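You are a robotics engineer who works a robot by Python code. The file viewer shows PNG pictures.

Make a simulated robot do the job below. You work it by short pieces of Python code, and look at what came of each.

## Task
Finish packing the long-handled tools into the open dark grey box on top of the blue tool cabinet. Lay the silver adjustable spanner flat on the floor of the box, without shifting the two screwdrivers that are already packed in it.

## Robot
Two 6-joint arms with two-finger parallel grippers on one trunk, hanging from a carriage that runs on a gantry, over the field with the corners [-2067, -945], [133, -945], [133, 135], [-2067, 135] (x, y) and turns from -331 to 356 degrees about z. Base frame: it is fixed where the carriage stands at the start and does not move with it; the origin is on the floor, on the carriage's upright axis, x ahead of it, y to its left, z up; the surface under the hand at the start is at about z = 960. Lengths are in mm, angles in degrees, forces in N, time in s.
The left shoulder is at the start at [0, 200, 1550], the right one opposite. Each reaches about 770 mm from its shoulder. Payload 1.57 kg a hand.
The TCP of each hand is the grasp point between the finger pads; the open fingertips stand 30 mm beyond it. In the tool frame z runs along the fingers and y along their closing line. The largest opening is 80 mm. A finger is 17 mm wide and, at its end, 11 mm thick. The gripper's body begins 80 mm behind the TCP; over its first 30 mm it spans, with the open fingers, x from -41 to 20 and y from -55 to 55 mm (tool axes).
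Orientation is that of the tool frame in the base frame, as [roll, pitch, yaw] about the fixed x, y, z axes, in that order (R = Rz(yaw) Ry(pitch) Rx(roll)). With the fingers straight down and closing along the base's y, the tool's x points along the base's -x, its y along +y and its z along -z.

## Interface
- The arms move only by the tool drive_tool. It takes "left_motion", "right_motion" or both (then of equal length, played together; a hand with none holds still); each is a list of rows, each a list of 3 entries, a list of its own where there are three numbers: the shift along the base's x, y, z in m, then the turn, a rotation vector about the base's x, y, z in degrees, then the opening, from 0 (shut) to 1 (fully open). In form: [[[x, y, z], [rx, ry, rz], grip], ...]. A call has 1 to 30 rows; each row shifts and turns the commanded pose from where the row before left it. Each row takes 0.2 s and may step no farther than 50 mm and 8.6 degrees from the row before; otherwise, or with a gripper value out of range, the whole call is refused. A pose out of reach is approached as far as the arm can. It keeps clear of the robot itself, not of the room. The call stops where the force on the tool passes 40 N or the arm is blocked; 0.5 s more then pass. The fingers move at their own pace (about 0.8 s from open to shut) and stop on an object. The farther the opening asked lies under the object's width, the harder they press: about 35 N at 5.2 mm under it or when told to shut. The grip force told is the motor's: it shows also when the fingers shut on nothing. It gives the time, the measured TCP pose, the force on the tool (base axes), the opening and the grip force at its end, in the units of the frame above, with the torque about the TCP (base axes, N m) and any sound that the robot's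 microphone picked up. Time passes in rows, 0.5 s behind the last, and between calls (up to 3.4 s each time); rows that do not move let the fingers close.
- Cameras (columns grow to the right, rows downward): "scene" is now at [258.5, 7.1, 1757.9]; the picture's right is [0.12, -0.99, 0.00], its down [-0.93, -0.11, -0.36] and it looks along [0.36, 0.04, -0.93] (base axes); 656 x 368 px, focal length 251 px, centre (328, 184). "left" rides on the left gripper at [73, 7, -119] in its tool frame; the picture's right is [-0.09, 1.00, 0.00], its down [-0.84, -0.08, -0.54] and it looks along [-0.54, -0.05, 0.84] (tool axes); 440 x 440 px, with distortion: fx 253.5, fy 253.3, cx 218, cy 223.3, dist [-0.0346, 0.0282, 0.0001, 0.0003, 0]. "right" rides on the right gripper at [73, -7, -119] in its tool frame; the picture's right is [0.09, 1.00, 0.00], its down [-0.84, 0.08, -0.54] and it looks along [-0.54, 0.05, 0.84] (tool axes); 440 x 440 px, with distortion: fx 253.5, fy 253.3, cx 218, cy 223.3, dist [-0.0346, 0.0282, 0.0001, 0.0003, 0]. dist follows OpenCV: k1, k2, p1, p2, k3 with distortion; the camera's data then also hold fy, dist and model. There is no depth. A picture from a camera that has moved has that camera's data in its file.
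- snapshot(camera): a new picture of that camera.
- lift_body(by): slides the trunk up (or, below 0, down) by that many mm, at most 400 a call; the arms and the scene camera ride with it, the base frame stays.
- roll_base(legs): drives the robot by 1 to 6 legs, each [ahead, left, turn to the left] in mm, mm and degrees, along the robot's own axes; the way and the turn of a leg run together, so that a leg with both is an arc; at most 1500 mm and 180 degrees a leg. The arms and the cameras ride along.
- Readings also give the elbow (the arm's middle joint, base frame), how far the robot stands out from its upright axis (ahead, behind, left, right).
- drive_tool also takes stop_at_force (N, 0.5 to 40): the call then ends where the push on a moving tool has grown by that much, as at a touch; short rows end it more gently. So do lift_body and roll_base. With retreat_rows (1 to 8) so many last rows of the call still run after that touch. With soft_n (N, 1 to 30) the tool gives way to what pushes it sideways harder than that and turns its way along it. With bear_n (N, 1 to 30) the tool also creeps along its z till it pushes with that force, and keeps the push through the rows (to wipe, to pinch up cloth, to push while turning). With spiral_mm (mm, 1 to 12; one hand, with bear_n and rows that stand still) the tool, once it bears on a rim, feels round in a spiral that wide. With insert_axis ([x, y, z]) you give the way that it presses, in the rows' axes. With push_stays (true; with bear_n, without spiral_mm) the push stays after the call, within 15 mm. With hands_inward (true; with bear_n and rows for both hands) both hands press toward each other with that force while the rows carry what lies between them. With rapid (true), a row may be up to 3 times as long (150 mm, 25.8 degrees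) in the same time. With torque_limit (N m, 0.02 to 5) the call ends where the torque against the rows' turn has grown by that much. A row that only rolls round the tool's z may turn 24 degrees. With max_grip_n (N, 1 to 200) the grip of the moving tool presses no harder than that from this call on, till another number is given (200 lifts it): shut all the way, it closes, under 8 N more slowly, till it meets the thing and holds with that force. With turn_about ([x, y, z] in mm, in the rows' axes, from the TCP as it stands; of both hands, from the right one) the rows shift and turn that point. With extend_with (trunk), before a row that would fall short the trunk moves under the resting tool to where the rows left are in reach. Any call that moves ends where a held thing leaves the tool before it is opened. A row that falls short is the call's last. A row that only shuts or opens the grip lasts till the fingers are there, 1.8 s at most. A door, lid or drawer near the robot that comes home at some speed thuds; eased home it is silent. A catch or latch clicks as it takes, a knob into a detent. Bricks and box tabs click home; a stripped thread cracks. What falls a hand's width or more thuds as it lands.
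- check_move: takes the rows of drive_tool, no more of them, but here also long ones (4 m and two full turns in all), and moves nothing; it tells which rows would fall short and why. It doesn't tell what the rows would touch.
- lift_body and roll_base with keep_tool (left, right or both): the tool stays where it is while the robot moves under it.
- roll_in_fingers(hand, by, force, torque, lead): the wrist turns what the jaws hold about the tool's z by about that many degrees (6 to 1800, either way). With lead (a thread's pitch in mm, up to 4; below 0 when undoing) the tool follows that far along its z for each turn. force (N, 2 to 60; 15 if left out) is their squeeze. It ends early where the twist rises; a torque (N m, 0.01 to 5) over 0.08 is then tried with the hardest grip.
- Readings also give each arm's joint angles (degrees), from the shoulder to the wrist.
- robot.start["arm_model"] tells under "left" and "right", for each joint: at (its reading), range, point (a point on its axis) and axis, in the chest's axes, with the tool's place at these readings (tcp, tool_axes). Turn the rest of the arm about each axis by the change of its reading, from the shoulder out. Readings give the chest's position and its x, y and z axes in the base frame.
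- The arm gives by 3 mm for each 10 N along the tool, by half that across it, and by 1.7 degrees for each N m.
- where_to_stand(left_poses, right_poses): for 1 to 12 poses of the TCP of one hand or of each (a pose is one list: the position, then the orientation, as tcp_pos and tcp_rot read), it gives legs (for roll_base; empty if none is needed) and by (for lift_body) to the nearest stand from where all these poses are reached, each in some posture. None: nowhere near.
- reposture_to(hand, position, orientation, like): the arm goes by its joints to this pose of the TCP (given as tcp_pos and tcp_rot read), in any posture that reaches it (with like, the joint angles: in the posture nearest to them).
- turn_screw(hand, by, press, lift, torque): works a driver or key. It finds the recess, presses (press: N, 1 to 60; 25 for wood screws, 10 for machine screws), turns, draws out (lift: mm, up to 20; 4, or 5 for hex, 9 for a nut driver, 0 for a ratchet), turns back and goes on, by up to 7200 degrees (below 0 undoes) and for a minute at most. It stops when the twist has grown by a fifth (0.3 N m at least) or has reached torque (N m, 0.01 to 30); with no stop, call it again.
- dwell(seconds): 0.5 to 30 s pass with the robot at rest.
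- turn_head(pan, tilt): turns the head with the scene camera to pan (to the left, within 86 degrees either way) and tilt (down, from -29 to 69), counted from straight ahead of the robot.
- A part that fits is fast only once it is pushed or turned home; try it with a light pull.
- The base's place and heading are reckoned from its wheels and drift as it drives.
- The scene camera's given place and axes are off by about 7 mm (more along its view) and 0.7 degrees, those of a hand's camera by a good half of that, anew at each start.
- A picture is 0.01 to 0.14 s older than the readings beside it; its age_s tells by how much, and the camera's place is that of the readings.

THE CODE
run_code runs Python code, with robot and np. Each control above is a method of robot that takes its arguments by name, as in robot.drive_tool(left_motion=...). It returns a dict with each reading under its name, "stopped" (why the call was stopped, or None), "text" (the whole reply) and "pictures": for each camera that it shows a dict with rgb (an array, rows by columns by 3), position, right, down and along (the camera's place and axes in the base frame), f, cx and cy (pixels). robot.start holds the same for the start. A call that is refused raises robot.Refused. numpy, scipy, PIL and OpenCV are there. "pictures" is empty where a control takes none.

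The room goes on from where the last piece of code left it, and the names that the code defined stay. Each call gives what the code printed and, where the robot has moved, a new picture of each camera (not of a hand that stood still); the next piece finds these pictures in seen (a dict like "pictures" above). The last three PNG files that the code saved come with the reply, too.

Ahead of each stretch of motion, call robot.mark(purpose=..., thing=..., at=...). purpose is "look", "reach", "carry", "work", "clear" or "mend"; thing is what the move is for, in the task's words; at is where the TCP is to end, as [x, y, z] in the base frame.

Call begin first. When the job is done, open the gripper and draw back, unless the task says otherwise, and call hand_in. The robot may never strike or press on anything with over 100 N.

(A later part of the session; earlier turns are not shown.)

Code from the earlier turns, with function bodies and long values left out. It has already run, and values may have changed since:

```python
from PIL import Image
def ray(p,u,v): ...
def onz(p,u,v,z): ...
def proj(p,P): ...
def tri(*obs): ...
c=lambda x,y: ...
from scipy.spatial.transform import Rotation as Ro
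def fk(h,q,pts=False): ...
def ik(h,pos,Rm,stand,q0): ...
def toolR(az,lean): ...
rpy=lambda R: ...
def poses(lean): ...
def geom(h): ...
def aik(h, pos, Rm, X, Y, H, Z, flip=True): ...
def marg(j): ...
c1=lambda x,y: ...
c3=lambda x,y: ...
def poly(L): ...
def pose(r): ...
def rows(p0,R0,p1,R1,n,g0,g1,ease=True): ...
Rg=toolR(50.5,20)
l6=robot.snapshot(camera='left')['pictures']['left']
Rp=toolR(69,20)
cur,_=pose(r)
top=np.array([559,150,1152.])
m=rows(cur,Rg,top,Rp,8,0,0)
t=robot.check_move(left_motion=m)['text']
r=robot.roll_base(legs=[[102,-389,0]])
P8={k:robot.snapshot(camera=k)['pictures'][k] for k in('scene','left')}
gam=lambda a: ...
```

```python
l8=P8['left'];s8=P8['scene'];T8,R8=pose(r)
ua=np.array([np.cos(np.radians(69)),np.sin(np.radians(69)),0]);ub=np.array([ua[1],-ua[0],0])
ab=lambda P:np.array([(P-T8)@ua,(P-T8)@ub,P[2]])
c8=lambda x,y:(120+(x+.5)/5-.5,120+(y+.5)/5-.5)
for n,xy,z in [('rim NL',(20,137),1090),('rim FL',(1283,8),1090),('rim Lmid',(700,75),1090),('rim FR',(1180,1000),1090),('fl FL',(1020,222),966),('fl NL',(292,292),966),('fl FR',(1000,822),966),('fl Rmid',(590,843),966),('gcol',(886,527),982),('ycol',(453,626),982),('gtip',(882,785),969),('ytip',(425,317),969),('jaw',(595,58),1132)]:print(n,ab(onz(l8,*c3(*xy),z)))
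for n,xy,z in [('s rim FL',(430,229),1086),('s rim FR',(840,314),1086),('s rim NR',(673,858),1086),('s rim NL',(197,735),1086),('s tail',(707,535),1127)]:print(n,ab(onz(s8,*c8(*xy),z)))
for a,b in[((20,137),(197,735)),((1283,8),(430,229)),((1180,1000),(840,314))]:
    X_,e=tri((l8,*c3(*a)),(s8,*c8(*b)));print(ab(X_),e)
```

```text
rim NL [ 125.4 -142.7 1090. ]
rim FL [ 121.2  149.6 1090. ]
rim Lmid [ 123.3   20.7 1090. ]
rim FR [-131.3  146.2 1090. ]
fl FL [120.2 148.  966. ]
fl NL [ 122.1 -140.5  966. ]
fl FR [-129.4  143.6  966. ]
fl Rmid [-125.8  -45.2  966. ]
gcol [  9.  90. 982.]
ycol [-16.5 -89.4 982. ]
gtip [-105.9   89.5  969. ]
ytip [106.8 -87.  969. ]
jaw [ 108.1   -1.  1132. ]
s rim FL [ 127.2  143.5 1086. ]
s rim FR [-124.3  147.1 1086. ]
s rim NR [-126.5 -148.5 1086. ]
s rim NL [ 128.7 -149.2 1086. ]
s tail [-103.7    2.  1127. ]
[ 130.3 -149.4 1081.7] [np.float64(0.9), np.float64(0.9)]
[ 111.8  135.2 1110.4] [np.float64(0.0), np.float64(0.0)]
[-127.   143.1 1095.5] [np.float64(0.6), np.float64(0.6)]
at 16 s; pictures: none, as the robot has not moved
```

```python
tg=T8-3*ua
robot.mark(purpose='carry',thing='silver adjustable spanner',at=[float(tg[0]),float(tg[1]),996])
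dz=[-12,-22,-27,-27,-24,-18,-12]
m=[[[0,0,z/1000],[0,0,0],0.] for z in dz];m[0][0][0]=float(-.003*ua[0]);m[0][0][1]=float(-.003*ua[1])
t=robot.check_move(left_motion=m+[[[0,0,-.02],[0,0,0],0.]])['text'];print(t)
if 'every row' in t:
    r=robot.drive_tool(left_motion=m);print(r['stopped'],r['left_tcp_pos'],r['left_force'],r['left_width'])
    if r['stopped'] is None and r['left_force'][2]<0:
        m=[[[0,0,-.004],[0,0,0],0.]]*2+[[[0,0,-.0015],[0,0,0],0.]]*8
        r=robot.drive_tool(left_motion=m,stop_at_force=4);print(r['text'])
    l9=robot.snapshot(camera='left')['pictures']['left']
    Image.fromarray(gam(l9['rgb'])).resize((1320,1320),Image.BICUBIC).save('a.png')
```

```text
every row is in reach
None [561.1, -250.0, 1011.4] [-0.9, 0.4, -2.4] 22.5
time_s: 19.9
left_tcp_pos: [562.1, -250.6, 996.2]
left_tcp_rot: [179.8, -20.0, 69.1]
left_force: [-0.6, -0.6, -1.8]
left_moment: [-0.03, 0.01, 0.01]
left_width: 22.5
left_grasp_force: 35.1
left_joint angles: [2.6, 21.4, 0.0, 59.0, 159.9, 77.8, 85.1]
left_elbow: [314.0, -275.9, 1282.1]
right_tcp_pos: [575.2, -761.3, 1199.7]
right_tcp_rot: [179.9, 57.5, 165.4]
right_force: [-0.6, -0.7, 0.9]
right_moment: [0.02, -0.01, -0.01]
right_width: 80.1
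right_grasp_force: 0.1
right_joint angles: [0.0, 12.9, 0.0, 99.6, 0.0, -55.0, 0.0]
right_elbow: [168.1, -653.9, 1261.6]
left joints allow a turn about the tool's z of: [250.0, -80.0]
trunk travel left (down, up): [-550.0, 86.0]
robot x, y, heading: [123.9, -435.9, -14.3]
stands out: [549.0, 94.0, 337.0, 263.0]
chest position: [122.4, -436.5, 1550.7]
chest axes: [[0.9672, -0.2539, -0.0001], [0.2539, 0.9672, -0.0001], [0.0001, 0.0001, 1.0]]
head pan, tilt: [6.9, 68.8]
stopped in row 9 (left hand): the force on the tool changed by as much as was asked; the commanded pose now lies on the row's line, as far along as the tool got
at 20 s; pictures: scene, left, a.png
```

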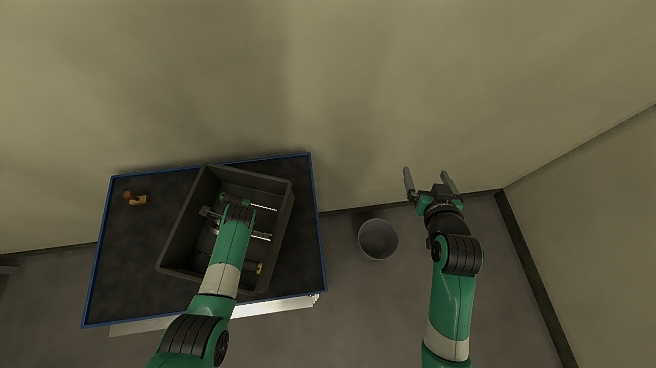

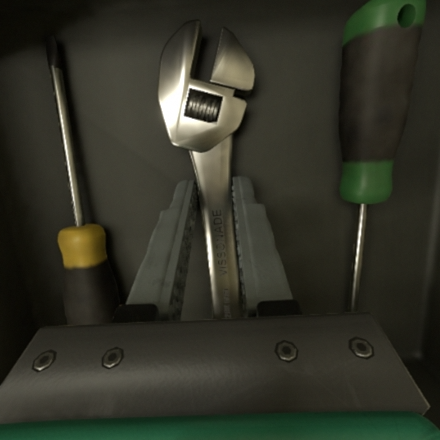

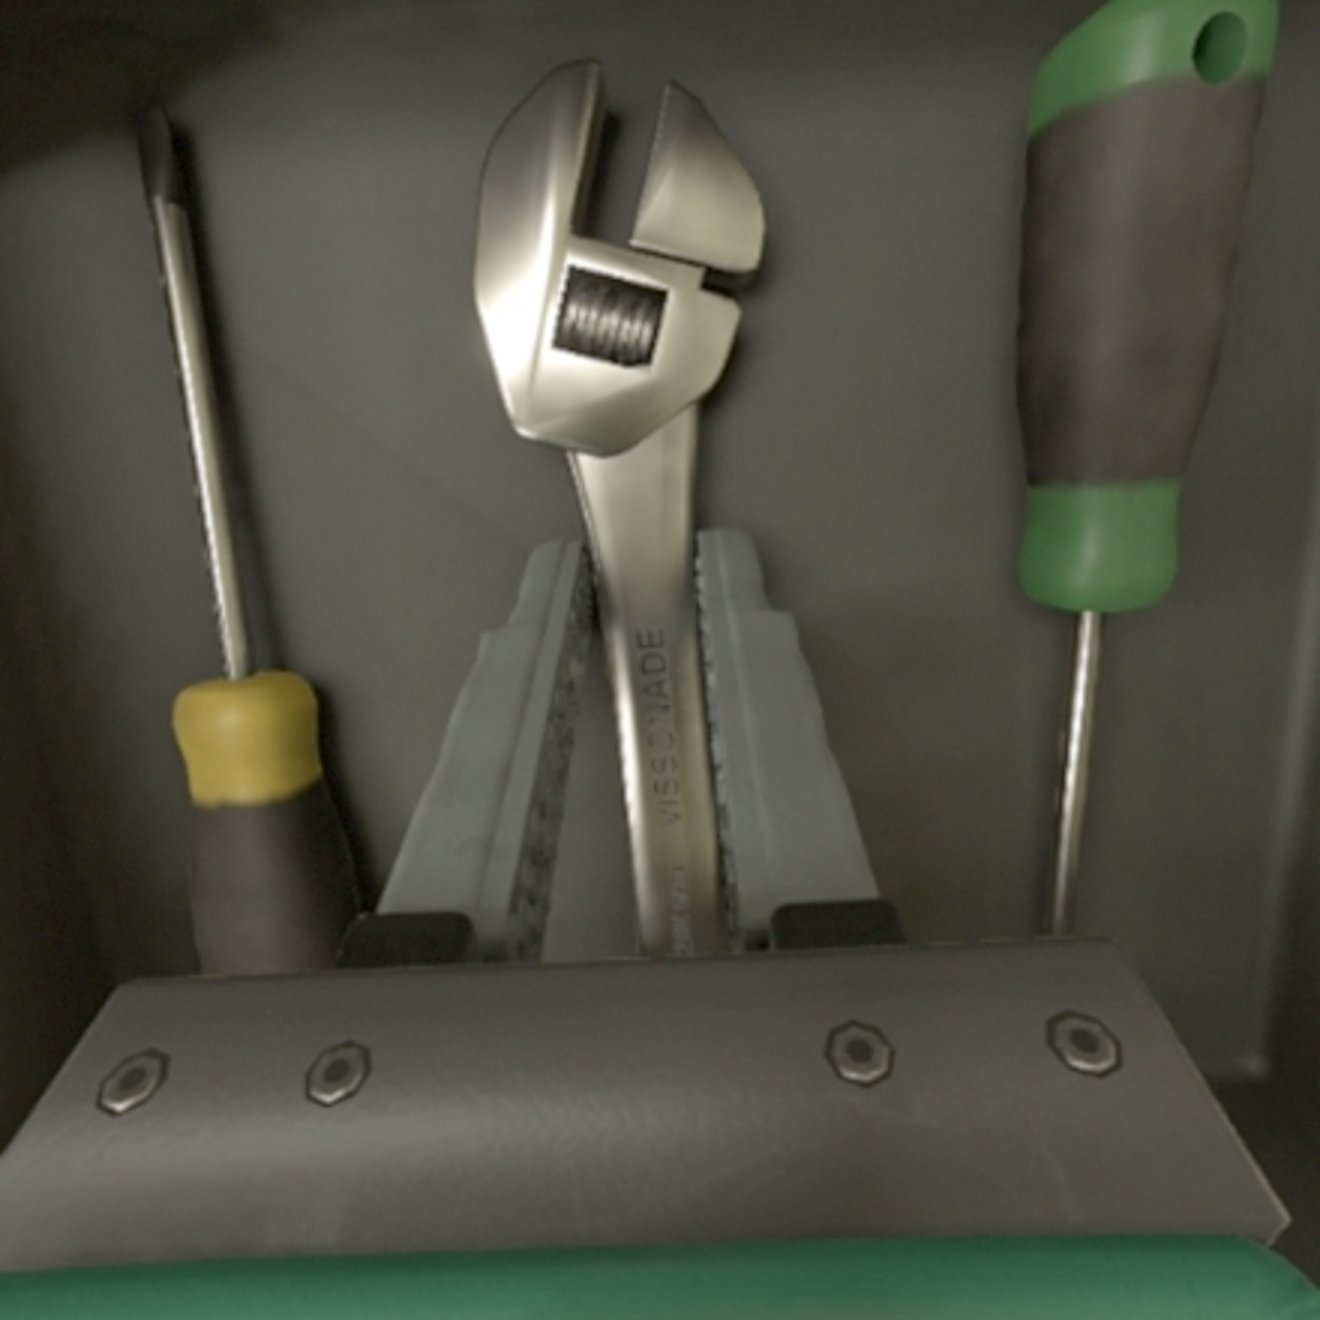

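```python
robot.mark(purpose='clear',thing='silver adjustable spanner',at=[561,-250,1153])
m=[[[0,0,-.0006],[0,0,0],.3],[[0,0,0],[0,0,0],.55]]+[[[0,0,z/1000],[0,0,0],.55] for z in(8,20,32,36,32,20,9)]
t=robot.check_move(left_motion=m)['text'];print(t)
if 'every row' in t:
    r=robot.drive_tool(left_motion=m);print(r['text'])
    lA=robot.snapshot(camera='left')['pictures']['left'];sA=robot.snapshot(camera='scene')['pictures']['scene']
    Image.fromarray(gam(lA['rgb'])).resize((1320,1320),Image.BICUBIC).save('a.png')
    Image.fromarray(gam(sA['rgb'])).crop((120,120,340,320)).resize((1100,1000),Image.BICUBIC).save('b.png')
```

```text
every row is in reach
time_s: 22.3
left_tcp_pos: [562.4, -250.8, 1153.0]
left_tcp_rot: [179.8, -20.0, 69.1]
left_force: [0.4, -0.1, 0.4]
left_moment: [-0.03, 0.02, -0.02]
left_width: 44.4
left_grasp_force: 0.0
left_joint angles: [2.6, 22.3, 0.0, 96.0, 158.5, 113.4, 71.7]
left_elbow: [314.3, -271.2, 1281.5]
right_tcp_pos: [575.3, -761.3, 1199.8]
right_tcp_rot: [179.9, 57.5, 165.4]
right_force: [0.1, 0.6, 0.3]
right_moment: [0.03, -0.03, 0.03]
right_width: 80.1
right_grasp_force: 0.0
right_joint angles: [0.0, 12.8, 0.0, 99.6, 0.0, -55.0, 0.0]
right_elbow: [167.1, -656.8, 1263.8]
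left joints allow a turn about the tool's z of: [240.0, -100.0]
trunk travel left (down, up): [-550.0, 86.0]
robot x, y, heading: [123.9, -436.0, -14.3]
stands out: [550.0, 94.0, 338.0, 263.0]
chest position: [122.5, -436.5, 1550.8]
chest axes: [[0.9672, -0.2539, 0.0], [0.2539, 0.9672, 0.0], [0.0, 0.0, 1.0]]
head pan, tilt: [6.9, 68.8]
at 22 s; pictures: scene, left, a.png, b.png
```

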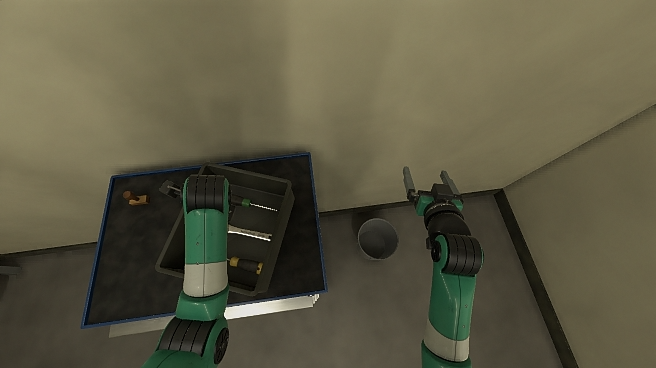

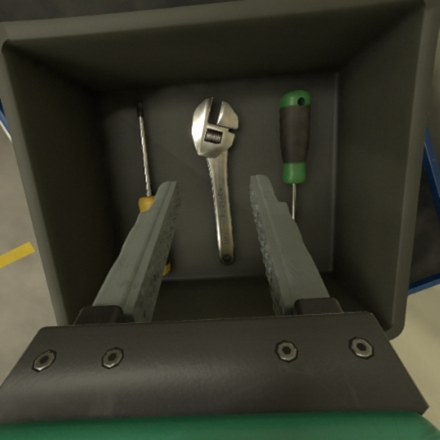

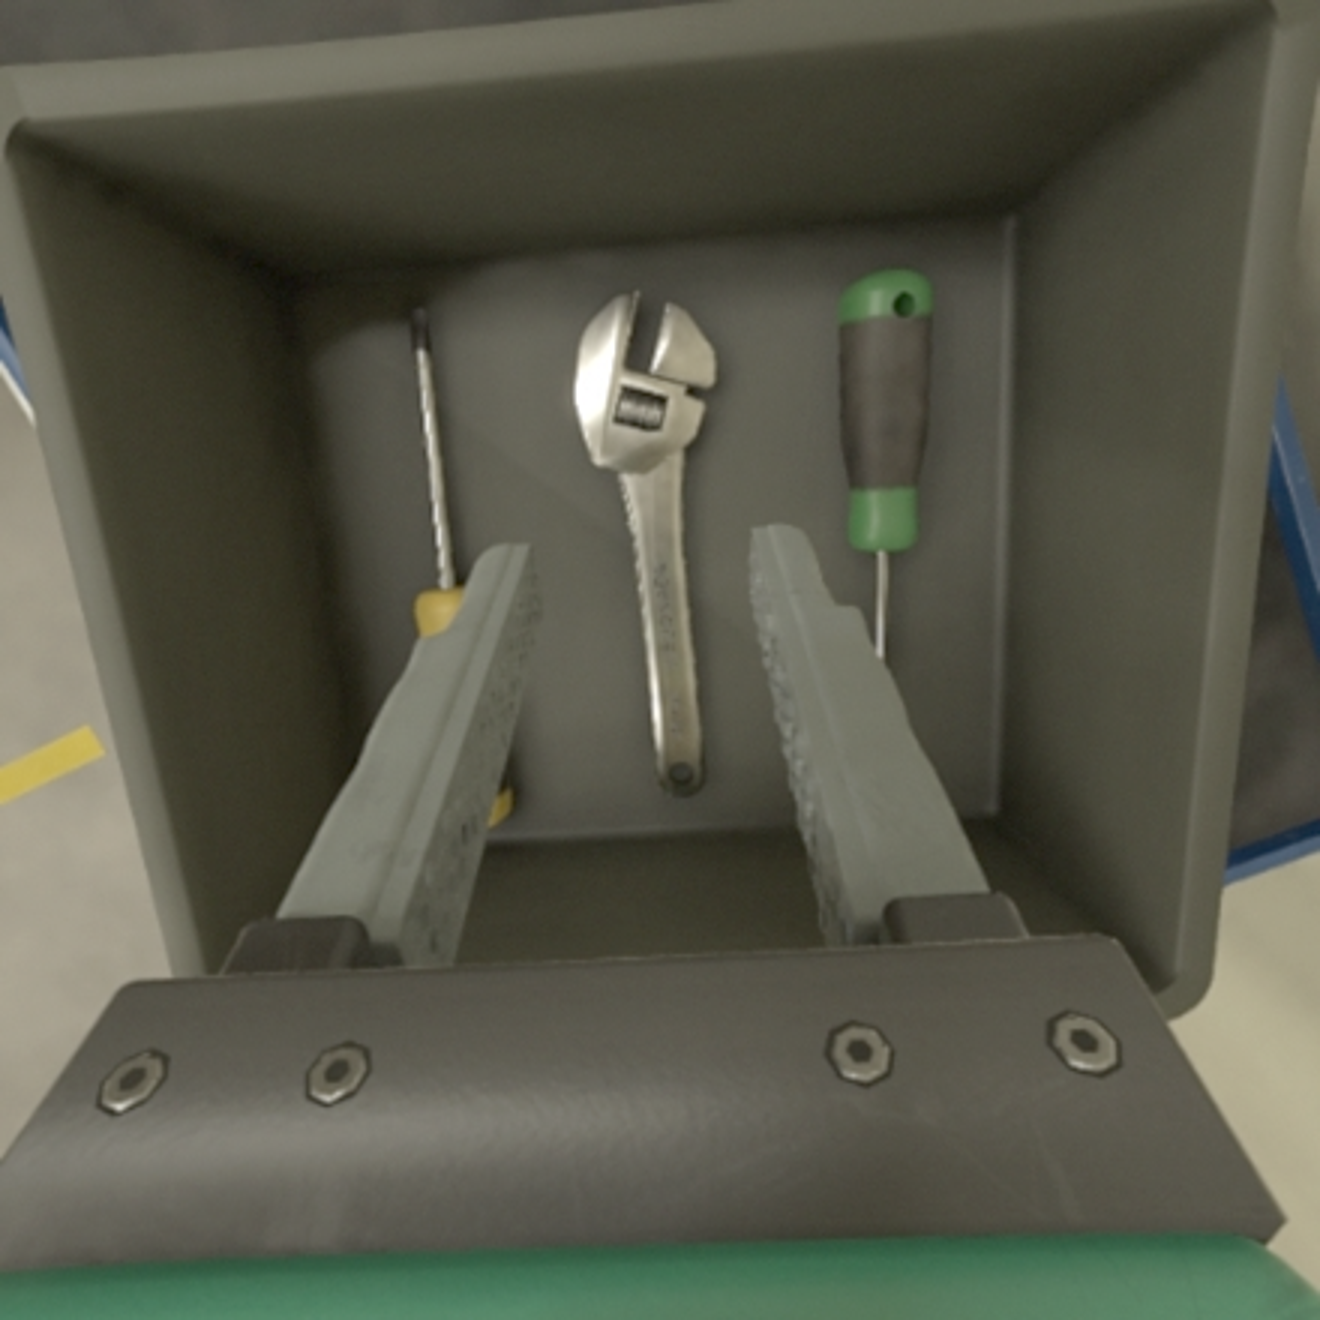

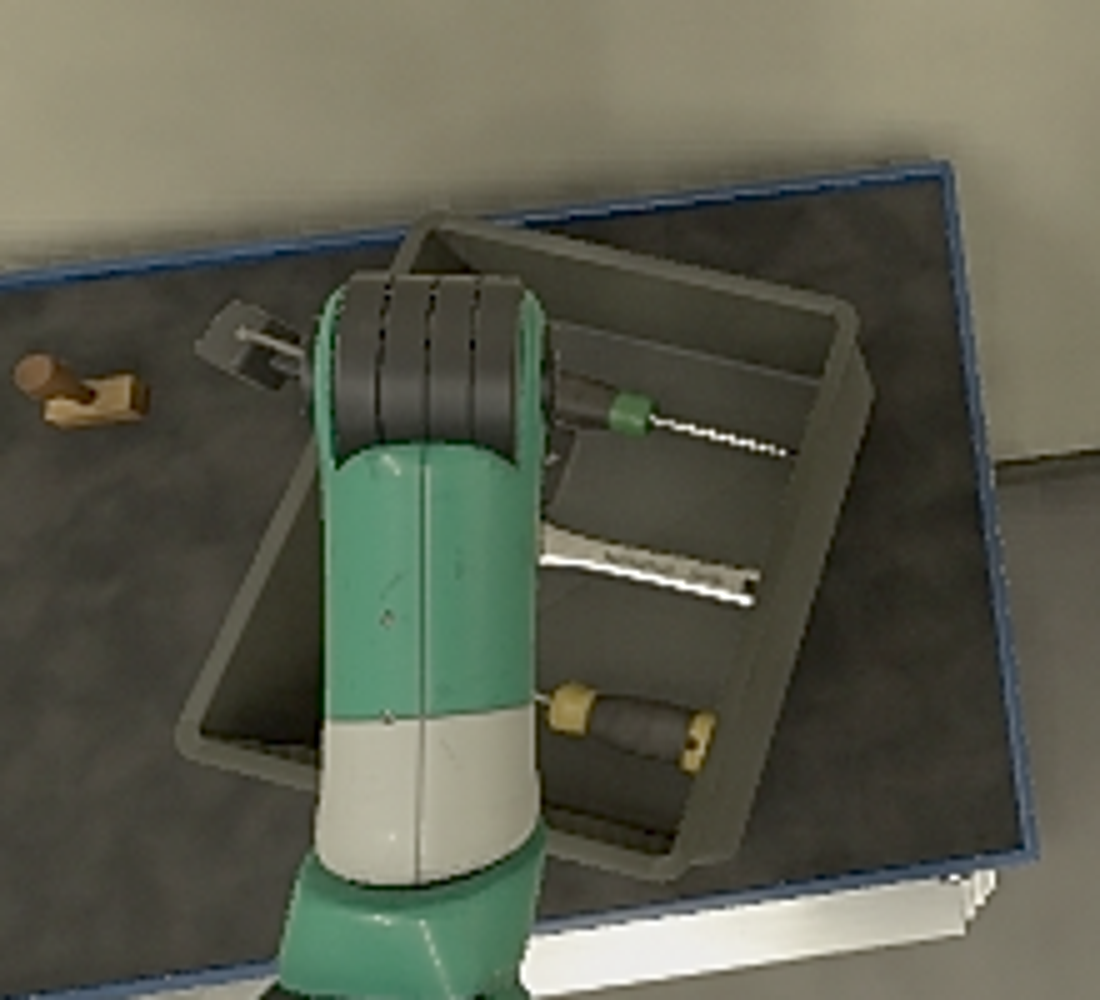

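```python
print('green collar',onz(l8,*c3(886,527),982),onz(lA,*c3(883,519),982),'yellow tip',onz(l8,*c3(425,317),969),onz(lA,*c3(420,309),969))
cur,Rc=pose(r);end=cur+[0,0,80]
robot.mark(purpose='clear',thing='silver adjustable spanner',at=end.tolist())
m=rows(cur,Rc,end,Ro.from_euler('y',-22,degrees=True).as_matrix()@Rc,4,.7,1)
t=robot.check_move(left_motion=m)['text'];print(t)
if 'every row' in t:
    r=robot.drive_tool(left_motion=m);print(r['stopped'],r['left_tcp_pos'],r['left_width'],r['left_force'])
```

```text
green collar [ 648.7 -271.5  982. ] [ 650.  -270.1  982. ] yellow tip [ 518.6 -116.8  969. ] [ 519.6 -115.7  969. ]
every row is in reach
None [562.6, -250.1, 1232.4] 79.5 [-0.3, 0.4, 0.7]
at 24 s; pictures: scene, left
```

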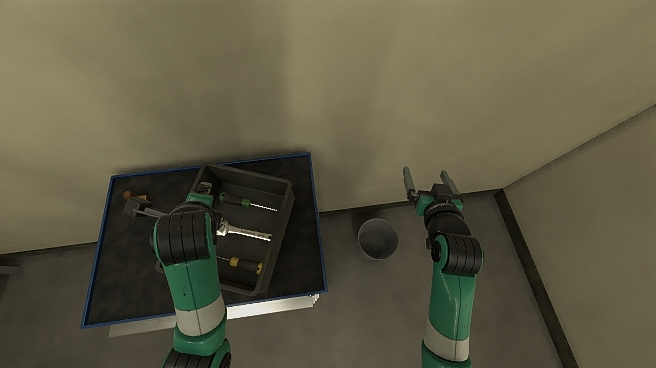

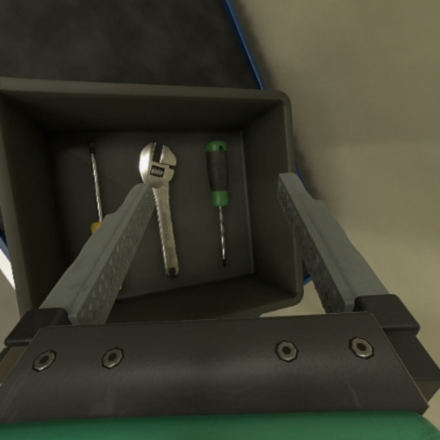

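Request:
hand_in()

```text
Handed in.
```

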